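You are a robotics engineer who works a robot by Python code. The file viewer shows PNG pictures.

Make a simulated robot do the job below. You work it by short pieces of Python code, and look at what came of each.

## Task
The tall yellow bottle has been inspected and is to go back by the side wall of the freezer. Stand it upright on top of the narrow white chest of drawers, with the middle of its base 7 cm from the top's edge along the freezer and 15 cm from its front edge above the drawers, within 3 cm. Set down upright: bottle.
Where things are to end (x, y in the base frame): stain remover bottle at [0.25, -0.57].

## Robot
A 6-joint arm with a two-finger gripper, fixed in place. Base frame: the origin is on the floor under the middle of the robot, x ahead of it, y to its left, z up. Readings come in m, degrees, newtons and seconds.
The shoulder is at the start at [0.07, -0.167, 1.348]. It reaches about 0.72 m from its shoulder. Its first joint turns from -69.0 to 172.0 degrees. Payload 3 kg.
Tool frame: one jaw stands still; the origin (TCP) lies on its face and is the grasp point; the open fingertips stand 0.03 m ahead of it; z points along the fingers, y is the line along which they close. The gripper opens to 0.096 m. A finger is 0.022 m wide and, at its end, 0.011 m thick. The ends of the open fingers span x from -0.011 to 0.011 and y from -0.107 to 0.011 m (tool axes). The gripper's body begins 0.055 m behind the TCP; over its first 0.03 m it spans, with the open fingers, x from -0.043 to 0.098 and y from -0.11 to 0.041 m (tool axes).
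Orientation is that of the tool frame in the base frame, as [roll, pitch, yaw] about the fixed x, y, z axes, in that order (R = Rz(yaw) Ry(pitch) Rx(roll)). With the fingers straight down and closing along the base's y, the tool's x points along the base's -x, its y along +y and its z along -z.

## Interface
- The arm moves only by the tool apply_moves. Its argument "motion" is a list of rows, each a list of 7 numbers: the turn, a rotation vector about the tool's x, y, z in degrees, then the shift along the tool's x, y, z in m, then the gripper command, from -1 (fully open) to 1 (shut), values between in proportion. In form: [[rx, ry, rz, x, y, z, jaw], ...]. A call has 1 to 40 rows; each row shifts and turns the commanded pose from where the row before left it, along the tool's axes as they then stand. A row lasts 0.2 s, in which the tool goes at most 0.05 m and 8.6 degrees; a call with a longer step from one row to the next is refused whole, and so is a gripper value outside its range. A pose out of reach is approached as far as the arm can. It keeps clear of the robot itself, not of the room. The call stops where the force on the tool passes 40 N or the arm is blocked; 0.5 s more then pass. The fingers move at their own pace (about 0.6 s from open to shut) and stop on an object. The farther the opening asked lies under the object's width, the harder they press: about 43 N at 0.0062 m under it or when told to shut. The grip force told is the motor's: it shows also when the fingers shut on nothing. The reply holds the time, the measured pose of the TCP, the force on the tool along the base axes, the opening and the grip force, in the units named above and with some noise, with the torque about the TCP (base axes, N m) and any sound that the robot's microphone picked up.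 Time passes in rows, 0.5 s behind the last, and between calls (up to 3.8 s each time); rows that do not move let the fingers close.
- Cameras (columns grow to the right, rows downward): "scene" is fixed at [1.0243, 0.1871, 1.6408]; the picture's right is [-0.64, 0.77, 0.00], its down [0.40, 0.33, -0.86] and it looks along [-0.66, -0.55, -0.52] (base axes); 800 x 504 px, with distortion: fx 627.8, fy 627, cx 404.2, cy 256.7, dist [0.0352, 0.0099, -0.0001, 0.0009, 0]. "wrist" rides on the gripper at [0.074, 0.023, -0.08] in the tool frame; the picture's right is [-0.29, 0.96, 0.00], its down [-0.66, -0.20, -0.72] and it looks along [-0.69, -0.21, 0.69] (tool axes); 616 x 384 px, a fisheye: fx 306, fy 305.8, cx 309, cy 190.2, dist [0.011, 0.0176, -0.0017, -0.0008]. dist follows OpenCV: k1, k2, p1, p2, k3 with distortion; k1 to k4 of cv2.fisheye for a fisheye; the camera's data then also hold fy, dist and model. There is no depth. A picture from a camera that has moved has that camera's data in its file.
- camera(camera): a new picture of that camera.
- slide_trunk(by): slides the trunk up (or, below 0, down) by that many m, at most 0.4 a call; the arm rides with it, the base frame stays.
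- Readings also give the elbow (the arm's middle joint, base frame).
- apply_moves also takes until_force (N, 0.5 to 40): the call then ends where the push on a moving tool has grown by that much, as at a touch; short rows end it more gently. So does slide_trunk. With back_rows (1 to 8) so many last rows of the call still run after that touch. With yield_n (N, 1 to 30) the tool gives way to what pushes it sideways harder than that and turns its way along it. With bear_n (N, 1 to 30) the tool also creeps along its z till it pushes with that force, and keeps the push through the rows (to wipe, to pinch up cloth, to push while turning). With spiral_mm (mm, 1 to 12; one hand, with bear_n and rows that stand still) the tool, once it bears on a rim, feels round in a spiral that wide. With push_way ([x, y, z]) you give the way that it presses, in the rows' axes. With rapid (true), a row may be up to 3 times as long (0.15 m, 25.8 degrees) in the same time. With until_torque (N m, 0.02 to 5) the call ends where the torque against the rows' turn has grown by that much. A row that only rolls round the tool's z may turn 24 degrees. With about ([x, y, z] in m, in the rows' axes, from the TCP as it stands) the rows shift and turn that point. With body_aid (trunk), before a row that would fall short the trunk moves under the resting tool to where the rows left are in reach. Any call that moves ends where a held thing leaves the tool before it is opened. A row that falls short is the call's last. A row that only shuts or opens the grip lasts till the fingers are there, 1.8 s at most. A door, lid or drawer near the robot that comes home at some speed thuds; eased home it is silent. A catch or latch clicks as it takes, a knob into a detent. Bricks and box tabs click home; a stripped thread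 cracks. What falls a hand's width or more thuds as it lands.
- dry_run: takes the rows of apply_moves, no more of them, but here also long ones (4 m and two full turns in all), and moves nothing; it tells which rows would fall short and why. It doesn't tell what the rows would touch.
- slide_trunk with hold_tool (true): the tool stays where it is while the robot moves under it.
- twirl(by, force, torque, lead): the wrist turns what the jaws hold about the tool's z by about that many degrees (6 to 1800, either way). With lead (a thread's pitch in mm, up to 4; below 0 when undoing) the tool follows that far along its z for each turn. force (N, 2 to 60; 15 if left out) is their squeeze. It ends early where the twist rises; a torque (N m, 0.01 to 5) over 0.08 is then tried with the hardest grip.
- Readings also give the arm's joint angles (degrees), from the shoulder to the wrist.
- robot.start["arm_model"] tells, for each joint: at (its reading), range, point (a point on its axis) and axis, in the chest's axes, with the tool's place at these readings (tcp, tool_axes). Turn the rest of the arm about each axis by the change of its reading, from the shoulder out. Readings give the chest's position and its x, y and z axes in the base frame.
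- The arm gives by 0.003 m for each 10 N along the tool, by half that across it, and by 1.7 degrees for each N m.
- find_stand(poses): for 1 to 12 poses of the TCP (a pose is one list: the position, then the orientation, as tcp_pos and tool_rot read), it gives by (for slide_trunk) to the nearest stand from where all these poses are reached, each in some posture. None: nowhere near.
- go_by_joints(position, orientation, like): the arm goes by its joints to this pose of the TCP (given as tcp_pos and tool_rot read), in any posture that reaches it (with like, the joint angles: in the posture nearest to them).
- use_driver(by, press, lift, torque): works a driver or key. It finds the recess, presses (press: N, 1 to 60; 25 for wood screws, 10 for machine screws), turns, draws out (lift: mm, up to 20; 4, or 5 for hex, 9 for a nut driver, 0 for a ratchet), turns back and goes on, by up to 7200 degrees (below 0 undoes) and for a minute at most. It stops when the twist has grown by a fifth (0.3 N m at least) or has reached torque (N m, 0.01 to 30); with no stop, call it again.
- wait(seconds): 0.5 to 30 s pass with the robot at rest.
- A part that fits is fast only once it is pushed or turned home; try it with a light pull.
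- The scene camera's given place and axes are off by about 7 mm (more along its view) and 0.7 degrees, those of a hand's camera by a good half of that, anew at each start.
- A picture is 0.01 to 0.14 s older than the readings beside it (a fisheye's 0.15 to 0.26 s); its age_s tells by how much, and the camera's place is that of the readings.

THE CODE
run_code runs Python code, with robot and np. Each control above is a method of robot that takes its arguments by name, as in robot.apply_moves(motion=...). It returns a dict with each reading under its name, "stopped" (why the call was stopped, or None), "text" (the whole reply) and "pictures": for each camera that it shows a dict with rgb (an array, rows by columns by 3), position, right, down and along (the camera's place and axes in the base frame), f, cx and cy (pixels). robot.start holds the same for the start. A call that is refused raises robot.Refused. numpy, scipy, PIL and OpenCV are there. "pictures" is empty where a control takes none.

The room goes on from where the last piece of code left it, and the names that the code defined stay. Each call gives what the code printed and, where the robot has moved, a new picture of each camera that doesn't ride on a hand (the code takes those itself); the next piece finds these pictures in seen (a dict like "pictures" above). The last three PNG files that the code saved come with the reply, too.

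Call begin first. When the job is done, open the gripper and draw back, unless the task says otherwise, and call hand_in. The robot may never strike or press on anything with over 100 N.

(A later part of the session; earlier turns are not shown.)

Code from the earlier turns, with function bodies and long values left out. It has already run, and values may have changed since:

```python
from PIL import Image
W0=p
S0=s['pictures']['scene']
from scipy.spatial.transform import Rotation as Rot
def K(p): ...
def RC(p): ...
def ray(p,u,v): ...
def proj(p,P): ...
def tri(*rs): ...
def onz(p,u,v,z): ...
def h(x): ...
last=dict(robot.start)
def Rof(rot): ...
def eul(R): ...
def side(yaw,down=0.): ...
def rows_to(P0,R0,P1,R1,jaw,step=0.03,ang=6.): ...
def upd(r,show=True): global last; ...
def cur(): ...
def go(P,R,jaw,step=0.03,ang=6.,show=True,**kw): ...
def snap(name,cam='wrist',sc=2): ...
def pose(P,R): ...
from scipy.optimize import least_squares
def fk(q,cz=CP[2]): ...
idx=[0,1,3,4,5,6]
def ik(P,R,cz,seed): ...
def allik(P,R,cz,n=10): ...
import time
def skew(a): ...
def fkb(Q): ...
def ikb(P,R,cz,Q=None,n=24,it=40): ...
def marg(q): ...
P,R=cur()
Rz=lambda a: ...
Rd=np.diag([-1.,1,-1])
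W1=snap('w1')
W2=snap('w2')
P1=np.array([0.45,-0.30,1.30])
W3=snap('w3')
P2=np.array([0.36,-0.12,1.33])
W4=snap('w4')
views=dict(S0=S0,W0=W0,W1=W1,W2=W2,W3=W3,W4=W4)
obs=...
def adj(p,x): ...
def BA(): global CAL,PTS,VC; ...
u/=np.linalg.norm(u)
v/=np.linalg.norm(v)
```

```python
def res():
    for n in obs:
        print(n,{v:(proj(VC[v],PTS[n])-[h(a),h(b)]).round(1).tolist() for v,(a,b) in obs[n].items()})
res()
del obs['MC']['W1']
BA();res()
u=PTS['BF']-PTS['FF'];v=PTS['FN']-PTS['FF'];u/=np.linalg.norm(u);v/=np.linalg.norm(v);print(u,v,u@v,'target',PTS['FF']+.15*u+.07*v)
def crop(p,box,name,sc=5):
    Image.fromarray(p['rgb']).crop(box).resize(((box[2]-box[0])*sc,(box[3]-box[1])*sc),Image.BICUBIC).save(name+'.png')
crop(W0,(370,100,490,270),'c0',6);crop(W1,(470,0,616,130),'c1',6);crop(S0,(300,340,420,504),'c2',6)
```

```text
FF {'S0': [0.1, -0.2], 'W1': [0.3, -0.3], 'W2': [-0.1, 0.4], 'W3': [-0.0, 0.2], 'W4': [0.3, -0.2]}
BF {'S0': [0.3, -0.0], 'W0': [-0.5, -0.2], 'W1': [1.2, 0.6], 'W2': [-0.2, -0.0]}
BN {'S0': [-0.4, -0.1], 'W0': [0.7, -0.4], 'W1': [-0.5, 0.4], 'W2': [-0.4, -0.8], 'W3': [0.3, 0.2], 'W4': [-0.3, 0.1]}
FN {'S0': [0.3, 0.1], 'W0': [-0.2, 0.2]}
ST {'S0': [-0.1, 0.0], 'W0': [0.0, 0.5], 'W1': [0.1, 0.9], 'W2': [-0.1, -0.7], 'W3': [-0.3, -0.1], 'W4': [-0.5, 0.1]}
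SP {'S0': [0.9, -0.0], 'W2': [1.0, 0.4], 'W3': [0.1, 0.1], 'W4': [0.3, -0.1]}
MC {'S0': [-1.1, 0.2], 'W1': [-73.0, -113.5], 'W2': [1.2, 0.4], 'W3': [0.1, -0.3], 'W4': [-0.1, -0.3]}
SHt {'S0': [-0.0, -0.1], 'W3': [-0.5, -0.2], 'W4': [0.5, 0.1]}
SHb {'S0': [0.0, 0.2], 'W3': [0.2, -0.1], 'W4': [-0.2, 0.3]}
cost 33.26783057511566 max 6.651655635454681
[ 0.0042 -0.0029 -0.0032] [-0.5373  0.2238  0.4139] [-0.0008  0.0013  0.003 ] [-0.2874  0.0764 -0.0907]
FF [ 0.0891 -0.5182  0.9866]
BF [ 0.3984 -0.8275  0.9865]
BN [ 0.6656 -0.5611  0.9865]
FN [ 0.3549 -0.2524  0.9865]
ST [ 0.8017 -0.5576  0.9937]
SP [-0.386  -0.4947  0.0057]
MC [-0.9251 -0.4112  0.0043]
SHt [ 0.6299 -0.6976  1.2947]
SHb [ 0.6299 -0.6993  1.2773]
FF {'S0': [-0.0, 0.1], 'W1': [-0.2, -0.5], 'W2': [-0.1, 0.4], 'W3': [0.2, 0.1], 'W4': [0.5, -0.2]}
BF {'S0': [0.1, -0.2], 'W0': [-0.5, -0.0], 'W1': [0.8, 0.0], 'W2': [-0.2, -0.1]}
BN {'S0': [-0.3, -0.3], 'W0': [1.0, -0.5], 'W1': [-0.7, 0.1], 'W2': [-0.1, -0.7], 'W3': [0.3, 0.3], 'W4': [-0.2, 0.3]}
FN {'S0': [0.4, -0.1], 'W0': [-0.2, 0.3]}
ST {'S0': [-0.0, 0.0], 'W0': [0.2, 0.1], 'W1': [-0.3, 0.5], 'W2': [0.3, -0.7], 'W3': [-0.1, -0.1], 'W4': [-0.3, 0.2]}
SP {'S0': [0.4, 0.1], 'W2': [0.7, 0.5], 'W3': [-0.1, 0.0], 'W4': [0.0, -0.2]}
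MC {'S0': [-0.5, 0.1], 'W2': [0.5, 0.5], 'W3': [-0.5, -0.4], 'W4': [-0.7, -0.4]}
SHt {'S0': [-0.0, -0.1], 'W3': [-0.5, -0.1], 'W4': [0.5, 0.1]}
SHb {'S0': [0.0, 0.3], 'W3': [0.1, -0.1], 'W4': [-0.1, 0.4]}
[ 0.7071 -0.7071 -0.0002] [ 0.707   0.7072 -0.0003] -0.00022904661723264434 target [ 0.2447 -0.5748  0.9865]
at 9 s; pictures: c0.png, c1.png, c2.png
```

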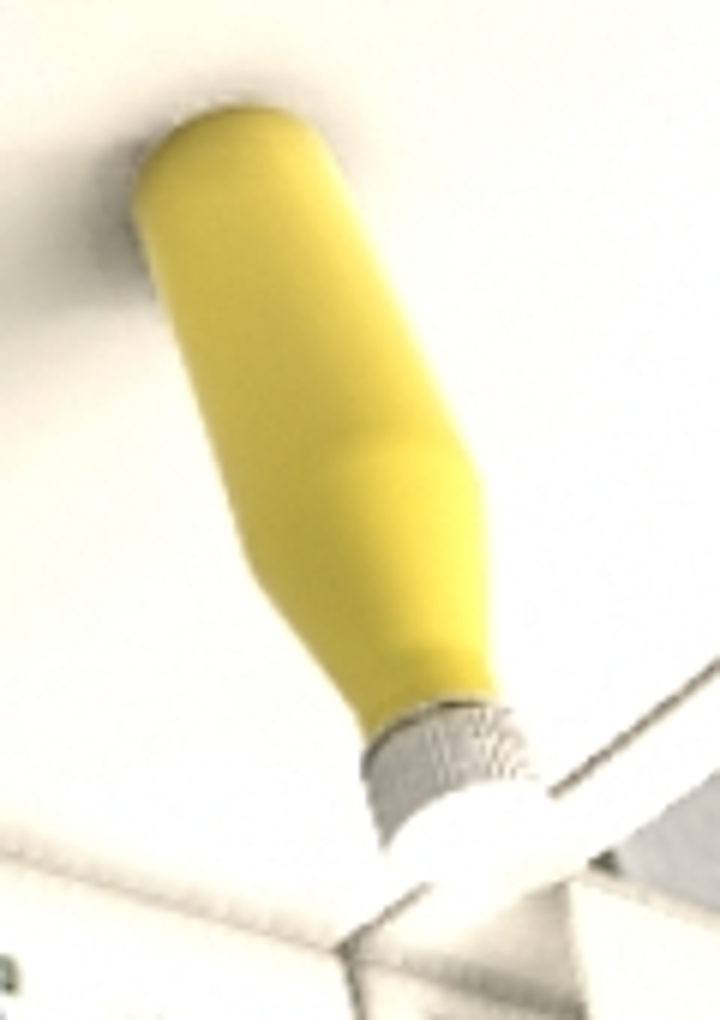

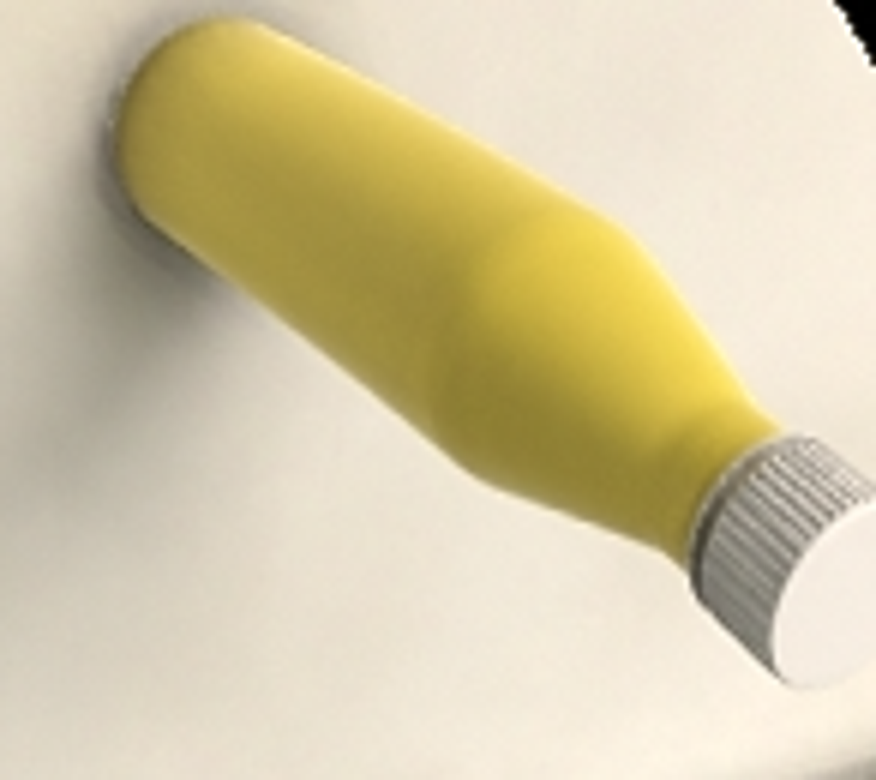

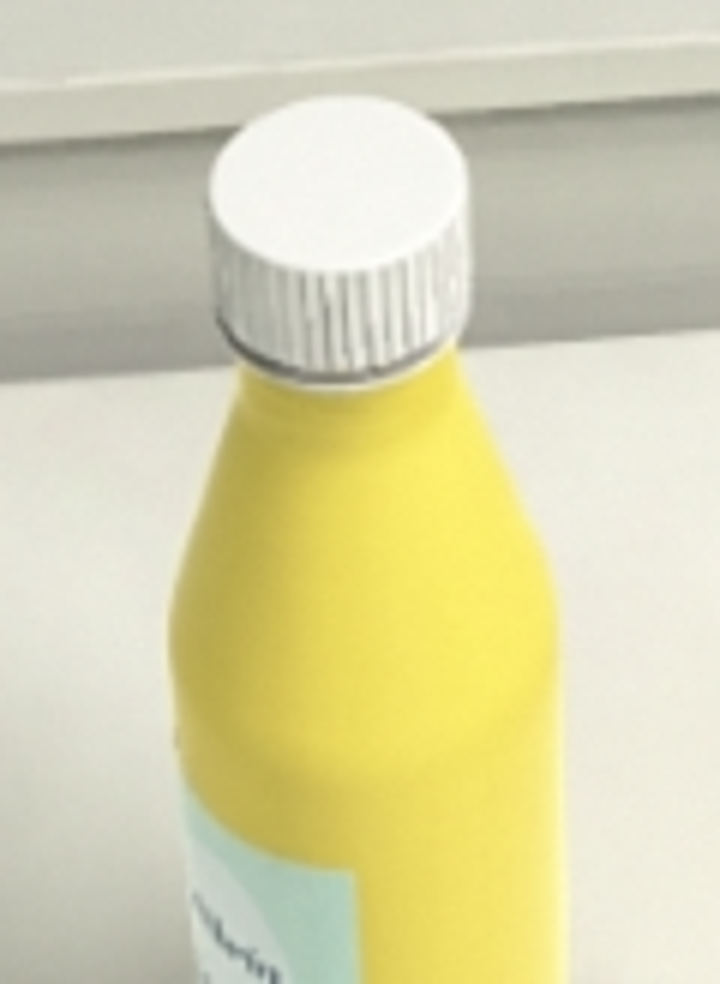

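```python
def cr(v,box,x,y,sc=6): return ray(VC[v],box[0]+(x+.5)/sc-.5,box[1]+(y+.5)/sc-.5)
b0=(370,100);b1=(470,0);b2=(300,340)
sil=[cr('W0',b0,155,280),cr('W0',b0,222,490),cr('W0',b0,362,210),cr('W0',b0,452,420),
     cr('W1',b1,340,62),cr('W1',b1,560,192),cr('W1',b1,220,277),cr('W1',b1,420,428),
     cr('S0',b2,177,720),cr('S0',b2,563,700),cr('S0',b2,568,950)]
def dax(r,c): o,d=r;n=np.array([-d[1],d[0]]);n/=np.linalg.norm(n);return n@(c-o[:2])
s=least_squares(lambda x:[abs(dax(r,x[:2]))-x[2] for r in sil],[.667,-.171,.037]);print(s.x,s.fun)
B=s.x[:2];RB=s.x[2]
def zat(r,c,off=0):
    o,d=r;dd=np.linalg.norm(d[:2]);t=((c-o[:2])@d[:2]/dd-off)/dd;return o[2]+t*d[2]
print('cap top',zat(cr('S0',b2,340,183),B),dax(cr('S0',b2,340,183),B),'cap r',dax(cr('S0',b2,208,190),B),dax(cr('S0',b2,470,180),B))
print('cap bottom',zat(cr('S0',b2,350,372),B,.023),'shoulder',zat(cr('S0',b2,370,780),B,RB))
print('base',zat(cr('W0',b0,215,105),B,RB),zat(cr('W1',b1,150,55),B,RB))
print('dryer corner',tri(ray(VC['S0'],h(940),h(785)),ray(VC['W0'],h(720),h(-10))))
U=np.array([1,-1,0])/2**.5;V=np.array([1,1,0])/2**.5
for n in PTS: print(n,'d %.3f l %.3f'%(PTS[n]@U,PTS[n]@V))
print('bottle d,l',B@U[:2],B@V[:2])
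# vertical lines on freezer side: dark gasket line
def vline(rs):
    s=least_squares(lambda x:[dax(r,x) for r in rs],[.1,-.6]);return s.x,s.x@U[:2],s.x@V[:2],s.fun
rr=lambda v,a,b:ray(VC[v],h(a),h(b))
print('gasket',vline([rr('S0',727,10),rr('S0',743,455),rr('W1',326,252),rr('W1',280,335),rr('W3',431,410),rr('W3',388,603),rr('W4',416,403),rr('W4',369,605)]))
print('door edge',vline([rr('S0',798,10),rr('S0',802,455),rr('W1',292,210),rr('W1',68,605),rr('W3',376,390),rr('W3',311,608),rr('W2',586,335),rr('W2',571,592)]))
print('freezer back',vline([rr('S0',5,10),rr('S0',270,828),rr('W1',584,440),rr('W1',580,590),rr('W3',819,397),rr('W3',902,760),rr('W2',976,312),rr('W2',1165,760)]))
```

```text
[ 0.6692 -0.1664  0.0376] [-0.0004 -0.      0.0022 -0.0002  0.0002 -0.0012  0.0015 -0.0007 -0.0004
 -0.0006 -0.0006]
cap top 1.1967900634743207 -0.0003054935661222539 cap r -0.02326505925141599 0.02245328420953561
cap bottom 1.174121010035534 shoulder 1.087490134523986
base 0.9098948647554971 0.9147958862980528
dryer corner (array([ 0.3641, -0.2126,  0.9101]), [0.0011, 0.0011])
FF d 0.429 l -0.303
BF d 0.867 l -0.303
BN d 0.867 l 0.074
FN d 0.429 l 0.072
ST d 0.961 l 0.173
SP d 0.077 l -0.623
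MC d -0.363 l -0.945
SHt d 0.939 l -0.048
SHb d 0.940 l -0.049
bottle d,l 0.5908976048148664 0.35551481873306706
gasket (array([ 0.1468, -0.6226]), np.float64(0.5440221053894917), np.float64(-0.33644771963246856), array([-0.0011, -0.0014, -0.0002, -0.001 ,  0.0006,  0.0001,  0.0027,
        0.0001]))
door edge (array([ 0.1137, -0.5687]), np.float64(0.48259181885876135), np.float64(-0.3217300582536557), array([-0.0004,  0.0001,  0.    ,  0.0009,  0.0005,  0.0005, -0.0009,
       -0.0008]))
freezer back (array([ 0.5781, -1.0402]), np.float64(1.1443146110595324), np.float64(-0.32679689257244515), array([ 0.001 ,  0.    ,  0.0031,  0.0002, -0.0022, -0.0005,  0.0007,
       -0.0021]))
at 9 s; pictures: none, as the robot has not moved
```

```python
T=np.array([0.246,-0.574]);ZT=0.9865;ZB=0.912
BOX={'chest':([0.41,-0.303,0],[0.867,0.074,ZT]),'freezer':([0.475,-1.0,0],[1.15,-0.322,2.0]),'dryer':([0.40,0.105,0],[1.1,0.8,ZB]),
     'console':([0.92,0.105,0],[1.1,0.8,1.1]),'shelf':([0.93,-0.05,1.27],[1.2,1.0,1.30])}
def dbox(Pts,b):
    q=np.c_[Pts@U,Pts@V,Pts[:,2]];lo,hi=map(np.array,b)
    e=np.maximum(lo-q,q-hi);return np.linalg.norm(np.maximum(e,0),axis=1)+np.minimum(e.max(1),0)
GP=np.array([[x,y,z] for x in(-.043,.045) for y in(-.11,-.035,.041) for z in(-.055,-.11)]+[[x,y,z] for x in(.098,.11) for y in(0,.045) for z in(-.055,-.11)]+[[x,y,.03] for x in(-.011,.011) for y in(-.107,.02)])
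def clear(q,cz):
    p,R,pts=fk(q,cz);S=[];r=[]
    for a,b,rad in((pts[1],pts[3],.055),(pts[3],pts[4],.055),(pts[4],pts[5],.05),(pts[5],p-R[:,2]*.1,.05)):
        for s in np.linspace(0,1,6): S.append(a+(b-a)*s);r.append(rad)
    S.append(pts[5]);r.append(.07)
    S=np.r_[np.array(S),p+GP@R.T];r=np.r_[r,np.zeros(len(GP))]
    c={k:(dbox(S,b)-r).min() for k,b in BOX.items()};k=min(c,key=c.get);return round(float(c[k]),3),k
def tcp_for(c,z,R,ahead=0.0):
    # bottle axis c touches fixed jaw
    return np.array([c[0],c[1],z])+R[:,1]*RB-R[:,2]*ahead
t0=time.time()
for dn in (0,15,30):
 for hg in (0.09,0.15):
  for yw in (-130,-115,-100,-85,-70,-55,-40):
    R2=side(yw,dn);t=tcp_for(T,ZT+hg,R2)
    for cz in (1.366,1.0,0.9,0.8):
        for q in ikb(t,R2,cz,n=16,it=30):
            c=clear(q,cz)
            if c[0]>-0.02: print(dn,hg,yw,cz,q[idx].round(0).astype(int).tolist(),fk(q,cz)[2][3].round(2).tolist(),c)
print(time.time()-t0)
```

```text
05, -65] [0.05, -0.33, 1.15] (0.02, 'chest')
0 0.09 -115 0.8 [15, 142, 78, -137, 106, 65] [0.04, -0.33, 1.0] (0.02, 'chest')
0 0.09 -100 1.366 [-31, 65, 101, 160, 109, 117] [0.04, -0.41, 1.25] (0.02, 'chest')
0 0.09 -100 1.366 [-29, 43, 87, -41, -97, -58] [0.0, -0.35, 1.18] (0.02, 'chest')
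0 0.09 -100 0.8 [30, 136, 88, -139, 97, 58] [0.0, -0.35, 0.97] (0.02, 'chest')
0 0.09 -85 1.366 [-47, 78, 105, 164, 101, 133] [0.05, -0.42, 1.3] (0.02, 'chest')
0 0.09 -85 1.366 [-46, 53, 92, -40, -88, -45] [-0.02, -0.38, 1.23] (0.02, 'chest')
0 0.09 -85 0.8 [47, 126, 93, -141, 89, 45] [-0.02, -0.38, 0.92] (0.02, 'chest')
0 0.09 -70 1.366 [-64, 67, 92, -41, -83, -26] [-0.01, -0.41, 1.29] (0.022, 'chest')
0 0.09 -70 0.8 [67, 111, 93, -141, 84, 24] [-0.0, -0.41, 0.86] (0.007, 'chest')
0 0.09 -70 0.8 [84, 92, 96, -158, 94, 8] [0.06, -0.43, 0.82] (-0.017, 'chest')
0 0.15 -130 0.8 [-5, 142, 65, 44, -114, -105] [0.12, -0.33, 1.0] (0.0, 'chest')
0 0.15 -115 0.9 [19, 135, 88, -144, 112, 68] [0.04, -0.35, 1.08] (0.042, 'freezer')
0 0.15 -115 0.8 [9, 137, 80, 40, -108, -107] [0.07, -0.35, 0.99] (0.012, 'chest')
0 0.15 -100 0.9 [39, 123, 99, -153, 106, 55] [0.0, -0.39, 1.02] (0.032, 'freezer')
0 0.15 -100 0.8 [22, 132, 90, 38, -99, -113] [0.03, -0.36, 0.97] (0.019, 'chest')
0 0.15 -100 0.8 [20, 147, 70, -128, 87, 54] [0.02, -0.31, 1.01] (0.032, 'freezer')
0 0.15 -85 0.8 [34, 126, 95, 38, -90, -122] [0.01, -0.38, 0.94] (0.023, 'chest')
0 0.15 -85 0.8 [32, 141, 75, -124, 77, 45] [-0.02, -0.33, 0.98] (0.027, 'freezer')
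0 0.15 -70 0.8 [42, 135, 74, -117, 67, 31] [-0.03, -0.35, 0.95] (0.025, 'freezer')
0 0.15 -70 0.8 [45, 120, 96, 44, -80, -133] [-0.0, -0.39, 0.91] (0.024, 'chest')
0 0.15 -55 0.8 [48, 128, 67, -103, 60, 12] [-0.03, -0.37, 0.92] (0.018, 'freezer')
0 0.15 -55 0.8 [52, 118, 93, 56, -71, -145] [-0.01, -0.4, 0.89] (0.018, 'freezer')
0 0.15 -40 0.8 [49, 124, 56, -83, 58, -10] [-0.02, -0.38, 0.91] (-0.007, 'freezer')
0 0.15 -40 0.8 [54, 120, 85, 76, -62, -161] [-0.02, -0.39, 0.89] (-0.007, 'freezer')
15 0.09 -115 1.366 [-21, 46, 92, -20, -109, -63] [0.03, -0.36, 1.18] (0.04, 'freezer')
15 0.09 -115 0.8 [12, 136, 86, 55, -114, -100] [0.06, -0.35, 0.98] (0.01, 'chest')
15 0.09 -115 0.8 [9, 147, 62, -120, 104, 60] [0.06, -0.31, 1.02] (0.04, 'freezer')
15 0.09 -100 1.366 [-62, 86, 109, 11, -100, -24] [0.07, -0.43, 1.33] (0.031, 'freezer')
15 0.09 -100 1.366 [-64, 114, 97, -141, 86, 159] [0.18, -0.41, 1.38] (0.031, 'freezer')
15 0.09 -100 1.366 [-44, 63, 104, -10, -100, -48] [0.01, -0.4, 1.25] (0.031, 'freezer')
15 0.09 -100 0.8 [22, 143, 71, -120, 96, 54] [0.02, -0.33, 1.0] (0.031, 'freezer')
15 0.09 -100 0.8 [25, 130, 94, 50, -108, -109] [0.03, -0.37, 0.96] (0.015, 'chest')
15 0.09 -85 0.8 [37, 123, 98, 48, -101, -121] [0.01, -0.39, 0.92] (0.015, 'chest')
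15 0.09 -85 0.8 [34, 137, 76, -118, 88, 43] [-0.01, -0.35, 0.97] (0.025, 'freezer')
15 0.09 -70 0.8 [44, 131, 75, -113, 81, 28] [-0.03, -0.37, 0.94] (0.024, 'freezer')
15 0.09 -70 0.8 [48, 117, 98, 52, -94, -134] [0.0, -0.4, 0.9] (0.016, 'chest')
15 0.09 -55 0.8 [55, 114, 95, 61, -87, -148] [-0.0, -0.41, 0.88] (0.013, 'freezer')
15 0.09 -55 0.8 [51, 125, 69, -104, 76, 11] [-0.03, -0.38, 0.91] (0.013, 'freezer')
15 0.09 -40 0.8 [52, 122, 58, -89, 73, -8] [-0.02, -0.39, 0.9] (-0.007, 'freezer')
15 0.09 -40 0.8 [57, 116, 87, 78, -79, -162] [-0.01, -0.4, 0.88] (-0.007, 'freezer')
15 0.15 -130 1.366 [-57, 122, 82, -107, 94, 147] [0.2, -0.39, 1.41] (0.053, 'freezer')
15 0.15 -130 1.366 [-52, 107, 107, 62, -108, -13] [0.15, -0.42, 1.39] (0.053, 'freezer')
15 0.15 -115 0.9 [14, 141, 73, -125, 109, 66] [0.05, -0.33, 1.1] (0.04, 'freezer')
15 0.15 -115 0.8 [2, 146, 65, 64, -105, -110] [0.09, -0.31, 1.01] (0.04, 'freezer')
15 0.15 -100 0.9 [29, 135, 83, -127, 101, 58] [0.0, -0.35, 1.07] (0.031, 'freezer')
15 0.15 -100 0.8 [15, 143, 76, 63, -97, -114] [0.04, -0.32, 1.0] (0.031, 'freezer')
15 0.15 -85 0.9 [44, 127, 88, -129, 95, 44] [-0.02, -0.38, 1.03] (0.025, 'freezer')
15 0.15 -85 0.9 [46, 105, 105, 31, -111, -128] [0.04, -0.42, 0.96] (0.0, 'chest')
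15 0.15 -85 0.8 [25, 139, 82, 65, -88, -123] [0.01, -0.34, 0.99] (0.025, 'freezer')
15 0.15 -85 0.8 [21, 147, 55, -105, 81, 34] [0.02, -0.31, 1.01] (0.025, 'freezer')
15 0.15 -70 0.9 [59, 116, 87, -129, 91, 27] [-0.02, -0.4, 0.98] (0.024, 'freezer')
15 0.15 -70 0.8 [33, 137, 82, 71, -79, -134] [-0.01, -0.35, 0.97] (0.024, 'freezer')
15 0.15 -70 0.8 [29, 142, 54, -97, 73, 20] [-0.0, -0.33, 0.99] (0.024, 'freezer')
15 0.15 -55 0.9 [72, 107, 82, -126, 90, 8] [0.01, -0.42, 0.94] (0.013, 'freezer')
15 0.15 -55 0.9 [93, 89, 86, -147, 103, -5] [0.07, -0.43, 0.92] (-0.018, 'chest')
15 0.15 -55 0.8 [32, 137, 48, -84, 69, 2] [-0.01, -0.35, 0.97] (0.013, 'freezer')
15 0.15 -55 0.8 [36, 135, 77, 84, -71, -150] [-0.02, -0.35, 0.96] (0.013, 'freezer')
15 0.15 -40 0.9 [74, 106, 71, -112, 85, -8] [0.01, -0.42, 0.94] (-0.007, 'freezer')
15 0.15 -40 0.8 [29, 134, 35, -65, 70, -19] [0.01, -0.36, 0.97] (-0.007, 'freezer')
15 0.15 -40 0.8 [34, 137, 65, 104, -66, -171] [-0.01, -0.35, 0.97] (-0.007, 'freezer')
30 0.09 -130 1.366 [-13, 74, 86, -154, 112, 122] [0.08, -0.42, 1.28] (0.054, 'freezer')
30 0.09 -130 1.366 [-55, 105, 104, 63, -91, -13] [0.14, -0.42, 1.38] (0.054, 'freezer')
30 0.09 -115 0.9 [18, 134, 74, -118, 113, 70] [0.04, -0.35, 1.08] (0.041, 'freezer')
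30 0.09 -115 0.8 [5, 144, 70, 76, -111, -103] [0.08, -0.32, 1.01] (0.038, 'chest')
30 0.09 -100 0.8 [13, 146, 51, -104, 98, 44] [0.05, -0.31, 1.01] (0.031, 'freezer')
30 0.09 -100 0.8 [17, 140, 79, 74, -104, -111] [0.04, -0.33, 1.0] (0.031, 'freezer')
30 0.09 -85 0.9 [49, 118, 87, -129, 107, 42] [-0.0, -0.4, 1.0] (0.022, 'freezer')
30 0.09 -85 0.8 [26, 137, 83, 75, -97, -122] [0.01, -0.35, 0.98] (0.022, 'freezer')
30 0.09 -85 0.8 [22, 142, 55, -101, 91, 34] [0.02, -0.33, 1.0] (0.022, 'freezer')
30 0.09 -70 0.9 [73, 100, 89, -143, 112, 16] [0.04, -0.43, 0.93] (0.003, 'chest')
30 0.09 -70 0.8 [29, 138, 54, -95, 86, 20] [-0.0, -0.34, 0.98] (0.012, 'freezer')
30 0.09 -70 0.8 [33, 134, 83, 79, -90, -135] [-0.01, -0.36, 0.96] (0.012, 'freezer')
30 0.09 -55 0.8 [37, 133, 78, 88, -84, -151] [-0.01, -0.36, 0.95] (0.007, 'freezer')
30 0.09 -55 0.8 [32, 134, 48, -85, 82, 3] [-0.0, -0.36, 0.96] (0.007, 'freezer')
30 0.09 -40 0.8 [29, 132, 36, -71, 82, -17] [0.01, -0.36, 0.96] (-0.007, 'freezer')
30 0.09 -40 0.8 [143, 40, 43, -27, -108, 149] [0.17, -0.33, 0.97] (-0.014, 'chest')
30 0.09 -40 0.8 [34, 134, 66, 104, -79, -170] [-0.01, -0.36, 0.96] (-0.007, 'freezer')
30 0.15 -130 0.9 [-5, 147, 42, -110, 114, 63] [0.12, -0.31, 1.11] (0.054, 'freezer')
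30 0.15 -115 0.9 [9, 144, 56, -110, 108, 60] [0.07, -0.32, 1.11] (0.041, 'freezer')
30 0.15 -100 0.9 [21, 140, 65, -110, 101, 52] [0.02, -0.34, 1.09] (0.031, 'freezer')
30 0.15 -100 0.9 [24, 131, 91, 66, -111, -106] [0.02, -0.36, 1.06] (0.031, 'freezer')
30 0.15 -100 0.8 [137, 30, 50, 99, 99, -7] [0.2, -0.3, 0.98] (-0.006, 'chest')
30 0.15 -100 0.8 [146, 27, 10, -82, -95, -156] [0.18, -0.28, 1.01] (0.015, 'chest')
30 0.15 -85 0.9 [31, 135, 69, -109, 95, 40] [-0.0, -0.35, 1.07] (0.022, 'freezer')
30 0.15 -85 0.9 [35, 125, 95, 64, -105, -119] [0.01, -0.38, 1.03] (0.022, 'freezer')
30 0.15 -85 0.8 [138, 34, 55, 114, 101, -20] [0.19, -0.31, 0.98] (-0.009, 'chest')
30 0.15 -70 0.9 [44, 121, 94, 66, -100, -133] [-0.0, -0.39, 1.01] (0.012, 'freezer')
30 0.15 -70 0.9 [40, 130, 68, -106, 90, 25] [-0.02, -0.37, 1.04] (0.012, 'freezer')
30 0.15 -70 0.8 [9, 146, 21, -78, 85, 3] [0.06, -0.31, 1.02] (0.012, 'freezer')
30 0.15 -70 0.8 [144, 37, 52, 126, 103, -28] [0.17, -0.33, 0.98] (-0.002, 'chest')
30 0.15 -55 0.9 [45, 126, 63, -98, 86, 8] [-0.02, -0.38, 1.02] (0.007, 'freezer')
30 0.15 -55 0.9 [50, 119, 90, 73, -94, -148] [-0.01, -0.4, 1.0] (0.007, 'freezer')
30 0.15 -55 0.8 [14, 147, 45, 110, -80, -167] [0.04, -0.31, 1.01] (0.007, 'freezer')
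30 0.15 -40 0.9 [44, 124, 52, -86, 84, -10] [-0.01, -0.39, 1.02] (-0.007, 'freezer')
30 0.15 -40 0.9 [50, 120, 82, 87, -87, -164] [-0.01, -0.39, 1.0] (-0.007, 'freezer')
7.995396614074707
at 9 s; pictures: none, as the robot has not moved
```

```python
def clear2(q,cz):
    p,R,pts=fk(q,cz);S=[];r=[]
    for a,b,rad in((pts[1],pts[3],.055),(pts[3],pts[4],.055),(pts[4],pts[5],.05),(pts[5],p-R[:,2]*.1,.05)):
        for s in np.linspace(0,1,8): S.append(a+(b-a)*s);r.append(rad)
    S=np.array(S);r=np.array(r)
    c={k:(dbox(S,b)-r).min() for k,b in BOX.items()};k=min(c,key=c.get)
    G=p+GP@R.T;g={k:dbox(G,b).min() for k,b in BOX.items()};kg=min(g,key=g.get)
    return 'arm %.3f %s, hand %.3f %s'%(c[k],k,g[kg],kg)
for dn,hg in ((0,.11),(0,.13),(8,.11)):
  print('== dn,hg',dn,hg)
  for yw in (0,-10,-20,-30,-40):
    R1=side(yw,dn);g=tcp_for(B,ZB+hg,R1)
    for cz in (1.33,1.28,1.23):
        for q in ikb(g,R1,cz,n=24,it=40):
            if q[1]<90 and q[5]<0: print('pick',yw,cz,q[idx].round(0).astype(int).tolist(),fk(q,cz)[2][3].round(2).tolist(),clear2(q,cz))
  for yw in (-85,-95,-105,-115):
    R2=side(yw,dn)
    for up in (0,.03,.05):
        t=tcp_for(T,ZT+hg+up,R2);cz=1.366
        for q in ikb(t,R2,cz,n=24,it=40):
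            if q[1]<90 and q[5]<0: print('place',yw,up,q[idx].round(0).astype(int).tolist(),fk(q,cz)[2][3].round(2).tolist(),clear2(q,cz))
```

```text
== dn,hg 0 0.11
pick 0 1.33 [28, 6, 61, 102, -3, 83] [0.22, -0.19, 1.11] arm 0.035 chest, hand 0.067 dryer
pick 0 1.33 [30, 10, 55, 138, -7, 51] [0.22, -0.21, 1.11] arm 0.030 chest, hand 0.067 dryer
pick -10 1.33 [31, 7, 41, -159, -18, -14] [0.23, -0.2, 1.12] arm 0.026 chest, hand 0.067 dryer
pick -10 1.28 [27, 6, 54, -138, -11, -35] [0.21, -0.2, 1.06] arm 0.003 chest, hand 0.067 dryer
pick -10 1.23 [27, 2, 61, -101, -9, -77] [0.21, -0.18, 1.0] arm 0.011 chest, hand 0.067 dryer
pick -20 1.33 [32, 2, 34, -138, -30, -36] [0.23, -0.17, 1.12] arm 0.046 chest, hand 0.067 dryer
pick -20 1.28 [28, 0, 50, -120, -23, -58] [0.22, -0.17, 1.06] arm 0.033 chest, hand 0.067 dryer
pick -20 1.23 [27, -3, 60, -100, -22, -83] [0.22, -0.15, 1.01] arm 0.039 dryer, hand 0.067 dryer
pick -30 1.33 [37, -3, 24, -129, -43, -45] [0.25, -0.15, 1.13] arm 0.060 dryer, hand 0.067 dryer
pick -30 1.28 [31, -5, 44, -116, -37, -64] [0.23, -0.14, 1.07] arm 0.058 chest, hand 0.067 dryer
pick -30 1.23 [30, -7, 55, -103, -34, -82] [0.22, -0.13, 1.01] arm 0.047 dryer, hand 0.067 dryer
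pick -40 1.28 [37, -9, 32, -114, -51, -64] [0.25, -0.13, 1.09] arm 0.060 dryer, hand 0.067 dryer
pick -40 1.23 [35, -11, 47, -106, -48, -79] [0.24, -0.12, 1.03] arm 0.054 dryer, hand 0.067 dryer
place -85 0 [-55, 64, 99, -30, -95, -40] [-0.01, -0.4, 1.27] arm 0.060 chest, hand 0.027 freezer
place -95 0 [-40, 53, 95, -35, -98, -53] [-0.01, -0.38, 1.22] arm 0.060 chest, hand 0.030 freezer
place -105 0 [-27, 45, 90, -38, -103, -62] [0.01, -0.35, 1.18] arm 0.060 chest, hand 0.035 freezer
place -105 0.03 [-34, 54, 98, -28, -109, -59] [0.01, -0.38, 1.22] arm 0.090 chest, hand 0.035 freezer
place -115 0 [-17, 40, 83, -40, -108, -67] [0.04, -0.34, 1.16] arm 0.060 chest, hand 0.042 freezer
place -115 0.03 [-20, 46, 90, -34, -113, -68] [0.03, -0.36, 1.18] arm 0.090 chest, hand 0.042 freezer
== dn,hg 0 0.13
pick -10 1.33 [29, 7, 48, -153, -14, -20] [0.22, -0.2, 1.11] arm 0.032 chest, hand 0.087 dryer
pick -10 1.28 [27, 5, 57, -126, -9, -49] [0.21, -0.19, 1.05] arm 0.010 chest, hand 0.087 dryer
pick -10 1.23 [27, -1, 65, -80, -11, -101] [0.22, -0.16, 1.0] arm 0.025 chest, hand 0.087 dryer
pick -20 1.33 [30, 1, 42, -131, -26, -45] [0.22, -0.17, 1.11] arm 0.051 chest, hand 0.087 dryer
pick -20 1.28 [27, -1, 54, -112, -22, -67] [0.22, -0.16, 1.05] arm 0.040 chest, hand 0.087 dryer
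pick -30 1.33 [34, -4, 34, -124, -40, -53] [0.24, -0.15, 1.12] arm 0.073 chest, hand 0.087 dryer
pick -30 1.28 [30, -6, 49, -111, -35, -71] [0.23, -0.14, 1.06] arm 0.063 chest, hand 0.087 dryer
pick -30 1.23 [30, -8, 59, -98, -34, -89] [0.23, -0.13, 1.01] arm 0.060 dryer, hand 0.087 dryer
pick -40 1.33 [43, -7, 16, -121, -55, -52] [0.27, -0.13, 1.15] arm 0.080 dryer, hand 0.087 dryer
pick -40 1.28 [36, -9, 39, -111, -49, -70] [0.24, -0.12, 1.08] arm 0.079 dryer, hand 0.087 dryer
pick -40 1.23 [35, -12, 51, -103, -47, -85] [0.24, -0.11, 1.03] arm 0.068 dryer, hand 0.087 dryer
place -95 0 [-47, 63, 102, -24, -104, -47] [0.0, -0.4, 1.26] arm 0.080 chest, hand 0.030 freezer
place -105 0 [-31, 51, 95, -32, -107, -61] [0.01, -0.37, 1.2] arm 0.080 chest, hand 0.035 freezer
place -115 0 [-19, 44, 88, -37, -112, -68] [0.04, -0.35, 1.17] arm 0.080 chest, hand 0.042 freezer
== dn,hg 8 0.11
pick -10 1.33 [29, 6, 46, -136, -9, -37] [0.22, -0.19, 1.11] arm 0.034 chest, hand 0.075 dryer
pick -10 1.28 [27, 0, 55, -87, -10, -92] [0.21, -0.17, 1.05] arm 0.029 chest, hand 0.075 dryer
pick -10 1.23 [28, -6, 69, -44, -19, -141] [0.22, -0.14, 1.01] arm 0.047 chest, hand 0.075 dryer
pick -20 1.33 [30, 0, 41, -117, -23, -59] [0.22, -0.16, 1.11] arm 0.056 chest, hand 0.075 dryer
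pick -20 1.28 [28, -4, 54, -92, -22, -88] [0.22, -0.15, 1.06] arm 0.053 chest, hand 0.075 dryer
pick -20 1.23 [29, -8, 64, -71, -26, -115] [0.22, -0.13, 1.01] arm 0.059 dryer, hand 0.075 dryer
pick -30 1.33 [33, -5, 34, -112, -36, -63] [0.24, -0.14, 1.12] arm 0.074 dryer, hand 0.075 dryer
pick -30 1.28 [31, -8, 49, -97, -35, -84] [0.23, -0.13, 1.06] arm 0.073 chest, hand 0.075 dryer
pick -30 1.23 [31, -10, 59, -84, -36, -102] [0.23, -0.12, 1.02] arm 0.066 dryer, hand 0.075 dryer
pick -40 1.33 [42, -8, 19, -111, -50, -59] [0.26, -0.13, 1.15] arm 0.074 dryer, hand 0.075 dryer
pick -40 1.28 [36, -11, 40, -101, -48, -79] [0.24, -0.12, 1.08] arm 0.074 dryer, hand 0.075 dryer
pick -40 1.23 [35, -13, 51, -92, -48, -93] [0.24, -0.11, 1.03] arm 0.074 dryer, hand 0.075 dryer
place -95 0 [-56, 74, 106, -8, -102, -36] [0.03, -0.42, 1.3] arm 0.074 chest, hand 0.029 freezer
place -105 0 [-33, 53, 98, -23, -106, -58] [0.01, -0.38, 1.21] arm 0.074 chest, hand 0.034 freezer
place -115 0 [-20, 45, 91, -28, -111, -65] [0.03, -0.35, 1.18] arm 0.074 chest, hand 0.041 freezer
at 9 s; pictures: none, as the robot has not moved
```

```python
def body(q,cz):
    p,R,pts=fk(q,cz);S=[];r=[]
    for a,b,rad in((pts[1],pts[3],.055),(pts[3],pts[4],.055),(pts[4],pts[5],.05),(pts[5],p-R[:,2]*.1,.05)):
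        for s in np.linspace(0,1,8): S.append(a+(b-a)*s);r.append(rad)
    return np.r_[np.array(S),p+GP@R.T],np.r_[r,np.zeros(len(GP))],p,R,pts
def clr(q,cz,bottle=True):
    S,r,p,R,pts=body(q,cz)
    c={k:(dbox(S,b)-r).min() for k,b in BOX.items()}
    if bottle:
        dz=np.maximum(S[:,2]-1.2,0);c['bottle']=(np.hypot(np.maximum(np.linalg.norm(S[:,:2]-B,axis=1)-RB,0),dz)-r).min()
    k=min(c,key=c.get);return c[k],k,p,pts[3],(np.linalg.norm(S[8:,:2],axis=1)-r[8:]).min()
def jpath(qa,qb,cz,n=9):
    for s in np.linspace(0,1,n):
        q=qa+(qb-qa)*s;c,k,p,e,col=clr(q,cz);print('  %.2f'%s,q[idx].round(0),'tcp',p.round(2),'elb',e.round(2),'%.3f'%c,k,'col %.2f'%col)
qc=np.array(last['joint angles']);CZ=1.352
Rp=side(-35,0)
for P in ([0.50,-0.13,1.20],[0.52,-0.16,1.15],[0.5,-0.2,1.2]):
    print(P,[(q[idx].round(0).tolist(),fk(q,CZ)[2][3].round(2).tolist()) for q in ikb(P,Rp,CZ,n=40)], robot.find_stand(poses=[pose(P,side(-35,0.5))])['text'])
qa=np.array([5,125,0,110,-47,85,-98.]);qb=np.array([10,60,0,112,-50,-20,-80.]);qe=np.array([15,0,0,100,-65,-45,-110.])
jpath(qc,qa,CZ,4);jpath(qa,qb,CZ,7);jpath(qb,qe,CZ,7)
```

```text
[0.5, -0.13, 1.2] [] by: -0.5
[0.52, -0.16, 1.15] [] by: -0.5
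[0.5, -0.2, 1.2] [([-1.0, -17.0, 129.0, 124.0, 41.0, 28.0], [0.09, -0.09, 1.1])] by: -0.3
  0.00 [-24. 147.  81. -32.  73. -98.] tcp [ 0.45 -0.29  1.3 ] elb [ 0.18 -0.31  1.54] 0.206 bottle col 0.31
  0.33 [-14. 140.  91. -37.  77. -98.] tcp [ 0.4  -0.28  1.3 ] elb [ 0.15 -0.34  1.53] 0.174 freezer col 0.31
  0.67 [ -5. 132. 100. -42.  81. -98.] tcp [ 0.35 -0.27  1.3 ] elb [ 0.11 -0.36  1.52] 0.147 freezer col 0.32
  1.00 [  5. 125. 110. -47.  85. -98.] tcp [ 0.31 -0.25  1.31] elb [ 0.08 -0.38  1.5 ] 0.127 freezer col 0.32
  0.00 [  5. 125. 110. -47.  85. -98.] tcp [ 0.31 -0.25  1.31] elb [ 0.08 -0.38  1.5 ] 0.127 freezer col 0.32
  0.17 [  6. 114. 110. -48.  68. -95.] tcp [ 0.37 -0.22  1.3 ] elb [ 0.09 -0.41  1.46] 0.103 freezer col 0.34
  0.33 [  7. 103. 111. -48.  50. -92.] tcp [ 0.42 -0.2   1.32] elb [ 0.09 -0.42  1.41] 0.087 freezer col 0.35
  0.50 [  8.  92. 111. -48.  32. -89.] tcp [ 0.46 -0.2   1.36] elb [ 0.1  -0.43  1.36] 0.080 freezer col 0.36
  0.67 [  8.  82. 111. -49.  15. -86.] tcp [ 0.49 -0.22  1.4 ] elb [ 0.1  -0.43  1.31] 0.082 freezer col 0.38
  0.83 [  9.  71. 112. -50.  -2. -83.] tcp [ 0.51 -0.26  1.43] elb [ 0.11 -0.41  1.27] 0.094 freezer col 0.37
  1.00 [ 10.  60. 112. -50. -20. -80.] tcp [ 0.51 -0.32  1.44] elb [ 0.12 -0.39  1.22] 0.115 freezer col 0.36
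  0.00 [ 10.  60. 112. -50. -20. -80.] tcp [ 0.51 -0.32  1.44] elb [ 0.12 -0.39  1.22] 0.115 freezer col 0.36
  0.17 [ 11.  50. 110. -52. -24. -85.] tcp [ 0.51 -0.34  1.41] elb [ 0.13 -0.37  1.19] 0.142 freezer col 0.33
  0.33 [ 12.  40. 108. -55. -28. -90.] tcp [ 0.52 -0.35  1.38] elb [ 0.14 -0.34  1.16] 0.128 chest col 0.31
  0.50 [ 12.  30. 106. -58. -32. -95.] tcp [ 0.52 -0.36  1.35] elb [ 0.15 -0.3   1.13] 0.109 chest col 0.28
  0.67 [  13.   20.  104.  -60.  -37. -100.] tcp [ 0.53 -0.35  1.31] elb [ 0.15 -0.26  1.11] 0.097 chest col 0.24
  0.83 [  14.   10.  102.  -62.  -41. -105.] tcp [ 0.53 -0.34  1.27] elb [ 0.16 -0.21  1.1 ] 0.093 bottle col 0.21
  1.00 [  15.    0.  100.  -65.  -45. -110.] tcp [ 0.54 -0.31  1.24] elb [ 0.16 -0.17  1.1 ] 0.067 bottle col 0.18
at 9 s; pictures: scene
```

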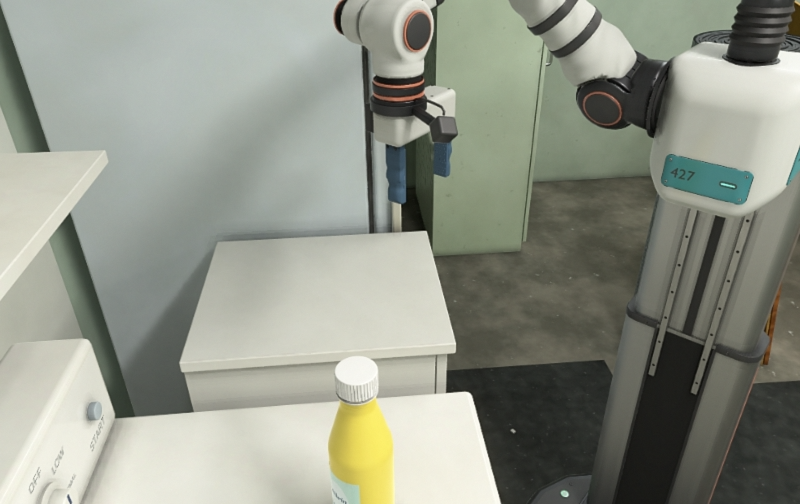

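```python
def trace(wps,q,bottle=False,n=4,pr=True):
    # wps: (centre xy, z, yaw, cz, back)
    out=[];prev=None
    for w in wps:
        w=np.array(w,float)
        for s in ([1] if prev is None else np.linspace(0,1,n+1)[1:]):
            x=w if prev is None else prev+(w-prev)*s
            R=side(x[3],DN);P=tcp_for(x[:2],x[2],R)-R[:,2]*x[5]
            ss=ikb(P,R,x[4],Q=q,it=40)
            if not ss: print('   FAIL',x);continue
            q=ss[0];c,k,p,e,col=clr(q,x[4],bottle);out.append((P,R,x[4],q))
            if pr: print(x.round(3),q[idx].round(0),'elb',e.round(2),'%.3f'%c,k,'col %.2f'%col)
        prev=w
    return out
DN=0;HG=0.10
for y1,cz in((-20,1.29),(-25,1.28)):
    print('yaw',y1)
    o=trace([[*B,ZB+HG,y1,cz,0],[*B,ZB+HG,y1,cz,.085],[*B,ZB+HG+.07,y1,cz+.07,.085]],np.array([28,0,0,50,-120,-23,-58.]),n=2)
    for P,R,c,q in o[:3]: print(robot.find_stand(poses=[pose(P+[0,0,CZ-c],side(y1,0.3))])['text'])
ZC=ZT+HG+0.03
o=trace([[*B,ZB+HG,-25,1.28,0],[*B,ZB+HG+.084,-25,1.364,0],[*B,ZC,-25,1.364,0],[.55,-.33,ZC,-45,1.364,0],[.42,-.47,ZC,-70,1.364,0],[.30,-.53,ZC,-95,1.364,0],[*T,ZC,-102,1.364,0],[*T,ZT+HG,-102,1.364,0],[*T,ZT+HG,-102,1.364,.09]],np.array([28,0,0,50,-120,-23,-58.]),n=3)
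```

```text
yaw -20
[  0.669  -0.166   1.012 -20.      1.29    0.   ] [  29.    1.   45. -128.  -25.  -49.] elb [ 0.22 -0.17  1.07] 0.031 chest col 0.22
[  0.669  -0.166   1.012 -20.      1.29    0.042] [  18.   -2.   60. -121.  -24.  -60.] elb [ 0.18 -0.16  1.04] 0.050 chest col 0.18
[  0.669  -0.166   1.012 -20.      1.29    0.085] [   9.   -6.   72. -118.  -24.  -65.] elb [ 0.14 -0.14  1.03] 0.050 dryer col 0.14
[  0.669  -0.166   1.047 -20.      1.325   0.085] [   9.   -6.   72. -118.  -24.  -65.] elb [ 0.14 -0.14  1.07] 0.081 chest col 0.14
[  0.669  -0.166   1.082 -20.      1.36    0.085] [   9.   -6.   72. -118.  -24.  -65.] elb [ 0.14 -0.14  1.1 ] 0.098 chest col 0.14
by: -0.2
by: -0.1
by: 0.0
yaw -25
[  0.669  -0.166   1.012 -25.      1.28    0.   ] [  30.   -2.   45. -120.  -31.  -58.] elb [ 0.22 -0.16  1.06] 0.044 chest col 0.22
[  0.669  -0.166   1.012 -25.      1.28    0.042] [  19.   -6.   59. -116.  -30.  -67.] elb [ 0.18 -0.14  1.04] 0.050 dryer col 0.17
[  0.669  -0.166   1.012 -25.      1.28    0.085] [  10.  -10.   71. -116.  -30.  -72.] elb [ 0.14 -0.12  1.03] 0.050 dryer col 0.13
[  0.669  -0.166   1.047 -25.      1.315   0.085] [  10.  -10.   71. -116.  -30.  -72.] elb [ 0.14 -0.12  1.06] 0.085 dryer col 0.13
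[  0.669  -0.166   1.082 -25.      1.35    0.085] [  10.  -10.   71. -116.  -30.  -72.] elb [ 0.14 -0.12  1.1 ] 0.115 chest col 0.13
by: -0.2
by: -0.1
by: 0.0
[  0.669  -0.166   1.012 -25.      1.28    0.   ] [  30.   -2.   45. -120.  -31.  -58.] elb [ 0.22 -0.16  1.06] 0.044 chest col 0.22
[  0.669  -0.166   1.04  -25.      1.308   0.   ] [  30.   -2.   45. -120.  -31.  -58.] elb [ 0.22 -0.16  1.09] 0.055 chest col 0.22
[  0.669  -0.166   1.068 -25.      1.336   0.   ] [  30.   -2.   45. -120.  -31.  -58.] elb [ 0.22 -0.16  1.12] 0.071 chest col 0.22
[  0.669  -0.166   1.096 -25.      1.364   0.   ] [  30.   -2.   45. -120.  -31.  -58.] elb [ 0.22 -0.16  1.14] 0.090 chest col 0.22
[  0.669  -0.166   1.103 -25.      1.364   0.   ] [  29.   -3.   46. -118.  -30.  -61.] elb [ 0.22 -0.15  1.14] 0.092 chest col 0.22
[  0.669  -0.166   1.11  -25.      1.364   0.   ] [  29.   -3.   48. -116.  -30.  -64.] elb [ 0.22 -0.15  1.14] 0.094 chest col 0.21
[  0.669  -0.166   1.116 -25.      1.364   0.   ] [  29.   -3.   50. -114.  -29.  -66.] elb [ 0.22 -0.15  1.14] 0.096 chest col 0.21
[  0.629  -0.221   1.116 -31.667   1.364   0.   ] [  20.   -0.   63. -102.  -33.  -76.] elb [ 0.19 -0.17  1.12] 0.083 chest col 0.19
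[  0.59   -0.275   1.116 -38.333   1.364   0.   ] [ 13.   4.  73. -92. -37. -82.] elb [ 0.15 -0.19  1.11] 0.071 chest col 0.19
[  0.55   -0.33    1.116 -45.      1.364   0.   ] [  6.  10.  79. -84. -43. -84.] elb [ 0.13 -0.21  1.11] 0.066 chest col 0.19
[  0.507  -0.377   1.116 -53.333   1.364   0.   ] [  1.  15.  85. -78. -52. -84.] elb [ 0.1  -0.24  1.11] 0.067 chest col 0.20
[  0.463  -0.423   1.116 -61.667   1.364   0.   ] [ -5.  22.  89. -72. -61. -83.] elb [ 0.08 -0.26  1.11] 0.068 chest col 0.22
[  0.42   -0.47    1.116 -70.      1.364   0.   ] [-10.  29.  91. -64. -71. -80.] elb [ 0.06 -0.3   1.13] 0.071 chest col 0.25
[  0.38   -0.49    1.116 -78.333   1.364   0.   ] [-14.  32.  93. -60. -80. -78.] elb [ 0.04 -0.31  1.14] 0.075 chest col 0.25
[  0.34   -0.51    1.116 -86.667   1.364   0.   ] [-18.  36.  95. -55. -90. -76.] elb [ 0.03 -0.32  1.15] 0.077 chest col 0.27
[  0.3    -0.53    1.116 -95.      1.364   0.   ] [-23.  40.  96. -48. -99. -72.] elb [ 0.02 -0.34  1.16] 0.080 chest col 0.28
[  0.282  -0.545   1.116 -97.333   1.364   0.   ] [ -27.   45.   97.  -43. -102.  -68.] elb [ 0.01 -0.35  1.18] 0.077 freezer col 0.30
[  0.264  -0.559   1.116 -99.667   1.364   0.   ] [ -31.   49.   97.  -37. -104.  -63.] elb [ 0.01 -0.37  1.2 ] 0.055 freezer col 0.31
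[   0.246   -0.574    1.116 -102.       1.364    0.   ] [ -36.   54.   98.  -29. -106.  -57.] elb [ 0.   -0.38  1.22] 0.034 freezer col 0.33
[   0.246   -0.574    1.106 -102.       1.364    0.   ] [ -33.   51.   95.  -33. -104.  -59.] elb [ 0.   -0.37  1.21] 0.034 freezer col 0.32
[   0.246   -0.574    1.096 -102.       1.364    0.   ] [ -31.   48.   92.  -36. -102.  -59.] elb [ 0.   -0.36  1.19] 0.034 freezer col 0.31
[   0.246   -0.574    1.086 -102.       1.364    0.   ] [ -29.   45.   89.  -39. -100.  -60.] elb [ 0.   -0.35  1.18] 0.034 freezer col 0.30
[   0.246   -0.574    1.086 -102.       1.364    0.03 ] [ -27.   40.   92.  -45. -102.  -64.] elb [ 0.   -0.33  1.17] 0.050 chest col 0.28
[   0.246   -0.574    1.086 -102.       1.364    0.06 ] [ -25.   34.   94.  -52. -104.  -68.] elb [ 0.   -0.31  1.15] 0.050 chest col 0.26
[   0.246   -0.574    1.086 -102.       1.364    0.09 ] [ -22.   28.   96.  -59. -104.  -72.] elb [ 0.01 -0.29  1.13] 0.050 chest col 0.23
at 9 s; pictures: scene
```

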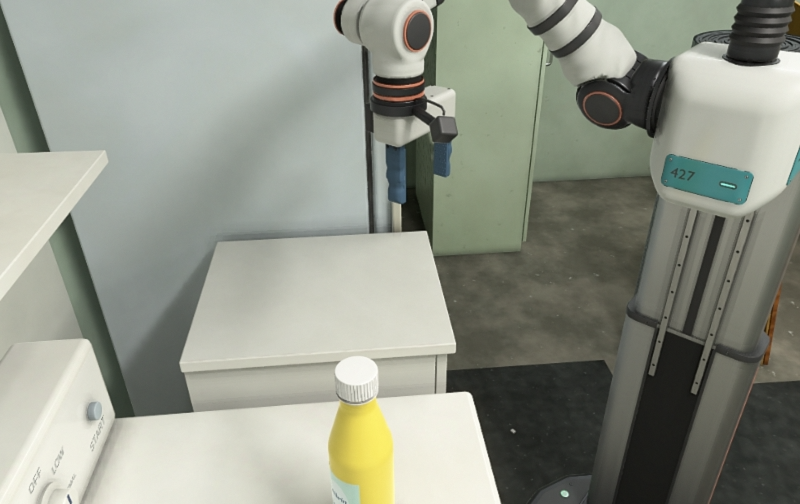

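```python
qf=ikb([0.47,-0.35,1.20],side(-42,2),CZ,Q=np.array([6,10,0,95,-70,-43,-95.]))[0];print(qf)
qa=np.array([3,127,0,110,-47,85,-98.]);qm=np.array([5,102,0,114,-48,50,-92.]);qb=np.array([6,62,0,116,-50,-20,-85.]);qd=np.array([4,36,0,114,-50,-35,-100.])
jpath(qb,qd,CZ,3);jpath(qd,qf,CZ,5)
def gj(q,show=True):
    cz=last['chest position'][2];p,R,_=fk(q,cz)
    r=upd(robot.go_by_joints(position=[float(x) for x in p],orientation=[float(x) for x in eul(R)],like=[float(x) for x in q]),False)
    print(r['clock'],r['stopped'],r['joint angles'],r['tcp_pos'],r['elbow'],r['contact_force'],r['chest position'])
    return r
gj(qa);gj(qm)
```

```text
[  -1.1001   10.4946    0.      112.5393  -57.5388  -50.8187 -119.4662]
  0.00 [  6.  62. 116. -50. -20. -85.] tcp [ 0.5  -0.29  1.42] elb [ 0.11 -0.4   1.23] 0.110 freezer col 0.36
  0.50 [  5.  49. 115. -50. -28. -92.] tcp [ 0.5  -0.32  1.39] elb [ 0.11 -0.36  1.18] 0.144 freezer col 0.33
  1.00 [   4.   36.  114.  -50.  -35. -100.] tcp [ 0.5  -0.35  1.33] elb [ 0.11 -0.32  1.14] 0.115 chest col 0.29
  0.00 [   4.   36.  114.  -50.  -35. -100.] tcp [ 0.5  -0.35  1.33] elb [ 0.11 -0.32  1.14] 0.115 chest col 0.29
  0.25 [   3.   30.  114.  -52.  -39. -105.] tcp [ 0.5  -0.35  1.3 ] elb [ 0.11 -0.3   1.12] 0.104 chest col 0.26
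  0.50 [   1.   23.  113.  -54.  -43. -110.] tcp [ 0.49 -0.36  1.27] elb [ 0.1  -0.27  1.11] 0.100 chest col 0.23
  0.75 [   0.   17.  113.  -56.  -47. -115.] tcp [ 0.48 -0.35  1.23] elb [ 0.1  -0.24  1.1 ] 0.104 chest col 0.21
  1.00 [  -1.   10.  113.  -58.  -51. -119.] tcp [ 0.47 -0.35  1.2 ] elb [ 0.09 -0.21  1.09] 0.114 chest col 0.18
10.2 None [2.4, 127.0, 0.0, 111.0, -47.4, 83.7, -97.3] [0.3123, -0.2534, 1.2998] [0.0935, -0.3784, 1.5081] [-0.2, -0.8, 0.5] [-0.0006, -0.0025, 1.3521]
11.5 None [3.9, 102.2, 0.0, 114.8, -48.5, 48.4, -91.8] [0.4073, -0.1851, 1.3084] [0.0948, -0.4238, 1.4038] [-0.2, -0.9, -0.1] [0.0002, -0.0036, 1.3535]
at 11 s; pictures: scene
```

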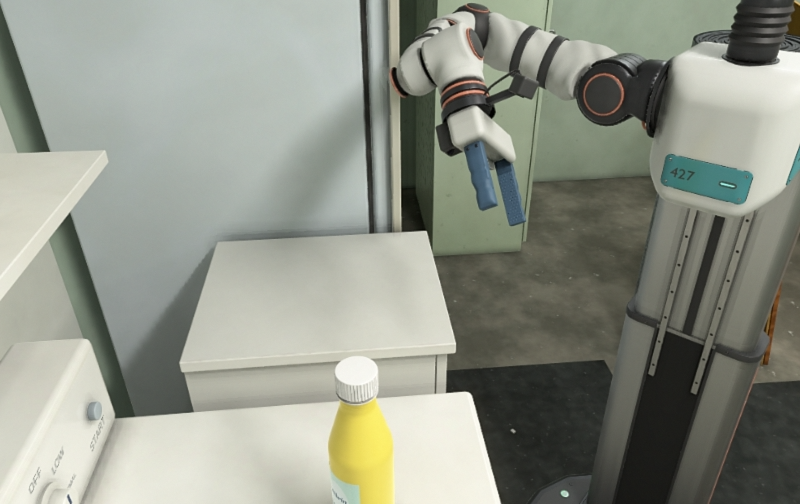

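```python
for q in (qb,qd,qf):
    r=gj(q)
    if r['stopped'] or np.abs(np.array(r['joint angles'])-q).max()>10: break
upd(robot.wait(seconds=0.6))
W5=snap('w5')
```

```text
Traceback (most recent call last):
  File "code16", line 3, in <module>
    r=gj(q)
  File "code15", line 7, in gj
    r=upd(robot.go_by_joints(position=[float(x) for x in p],orientation=[float(x) for x in eul(R)],like=[float(x) for x in q]),False)
          ~~~~~~~~~~~~~~~~~~^^^^^^^^^^^^^^^^^^^^^^^^^^^^^^^^^^^^^^^^^^^^^^^^^^^^^^^^^^^^^^^^^^^^^^^^^^^^^^^^^^^^^^^^^^^^^^^^^^
Refused: it found no way there; nothing moved
at 11 s; pictures: scene
```

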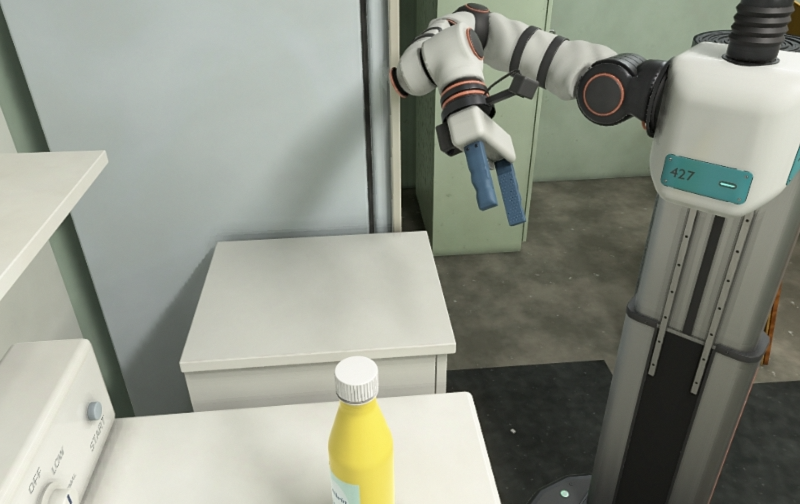

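```python
q1_=np.array([5,72,0,115,-49,35,-88.])
jpath(np.array(last['joint angles']),q1_,CZ,4)
p,R,_=fk(qb,CZ);print([q[idx].round(0) for q in ikb(p,R,CZ,n=60)]);print(robot.dry_run(motion=rows_to(*cur(),p,R,-1))['text'])
p,R,_=fk(q1_,CZ);print([q[idx].round(0) for q in ikb(p,R,CZ,n=60)]);print(robot.dry_run(motion=rows_to(*cur(),p,R,-1))['text'])
```

```text
0.00 [  4. 102. 115. -48.  48. -92.] tcp [ 0.41 -0.18  1.3 ] elb [ 0.09 -0.42  1.4 ] 0.086 freezer col 0.33
  0.33 [  4.  92. 115. -49.  44. -91.] tcp [ 0.42 -0.17  1.31] elb [ 0.1  -0.43  1.36] 0.080 freezer col 0.33
  0.67 [  5.  82. 115. -49.  39. -89.] tcp [ 0.43 -0.16  1.32] elb [ 0.1  -0.43  1.31] 0.082 freezer col 0.33
  1.00 [  5.  72. 115. -49.  35. -88.] tcp [ 0.44 -0.16  1.33] elb [ 0.1  -0.42  1.27] 0.092 freezer col 0.33
[array([ -0., 110., 133., 148.,  53., 118.]), array([  6.,  62., 116., -50., -20., -85.]), array([ -6.,  88., 114., -62., -35., -51.]), array([  6.,  61., 116., -48., -20., -88.])]
would fall short: row 2, 3, 4, 5, 6, 7, 8, 9, 11 (row 2: the arm can't take that pose from this posture; short by 0.008 m and 4.0 degrees; another posture of the arm reaches the last pose; with body_aid the robot looks for a place from which the rows are in reach)
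[array([  5.,  72., 115., -49.,  35., -88.]), array([  -2.,   81.,  118.,  -33.,   27., -101.]), array([  -2.,  119.,  118., -146.,  -28.,   41.])]
every row is in reach
at 11 s; pictures: scene
```

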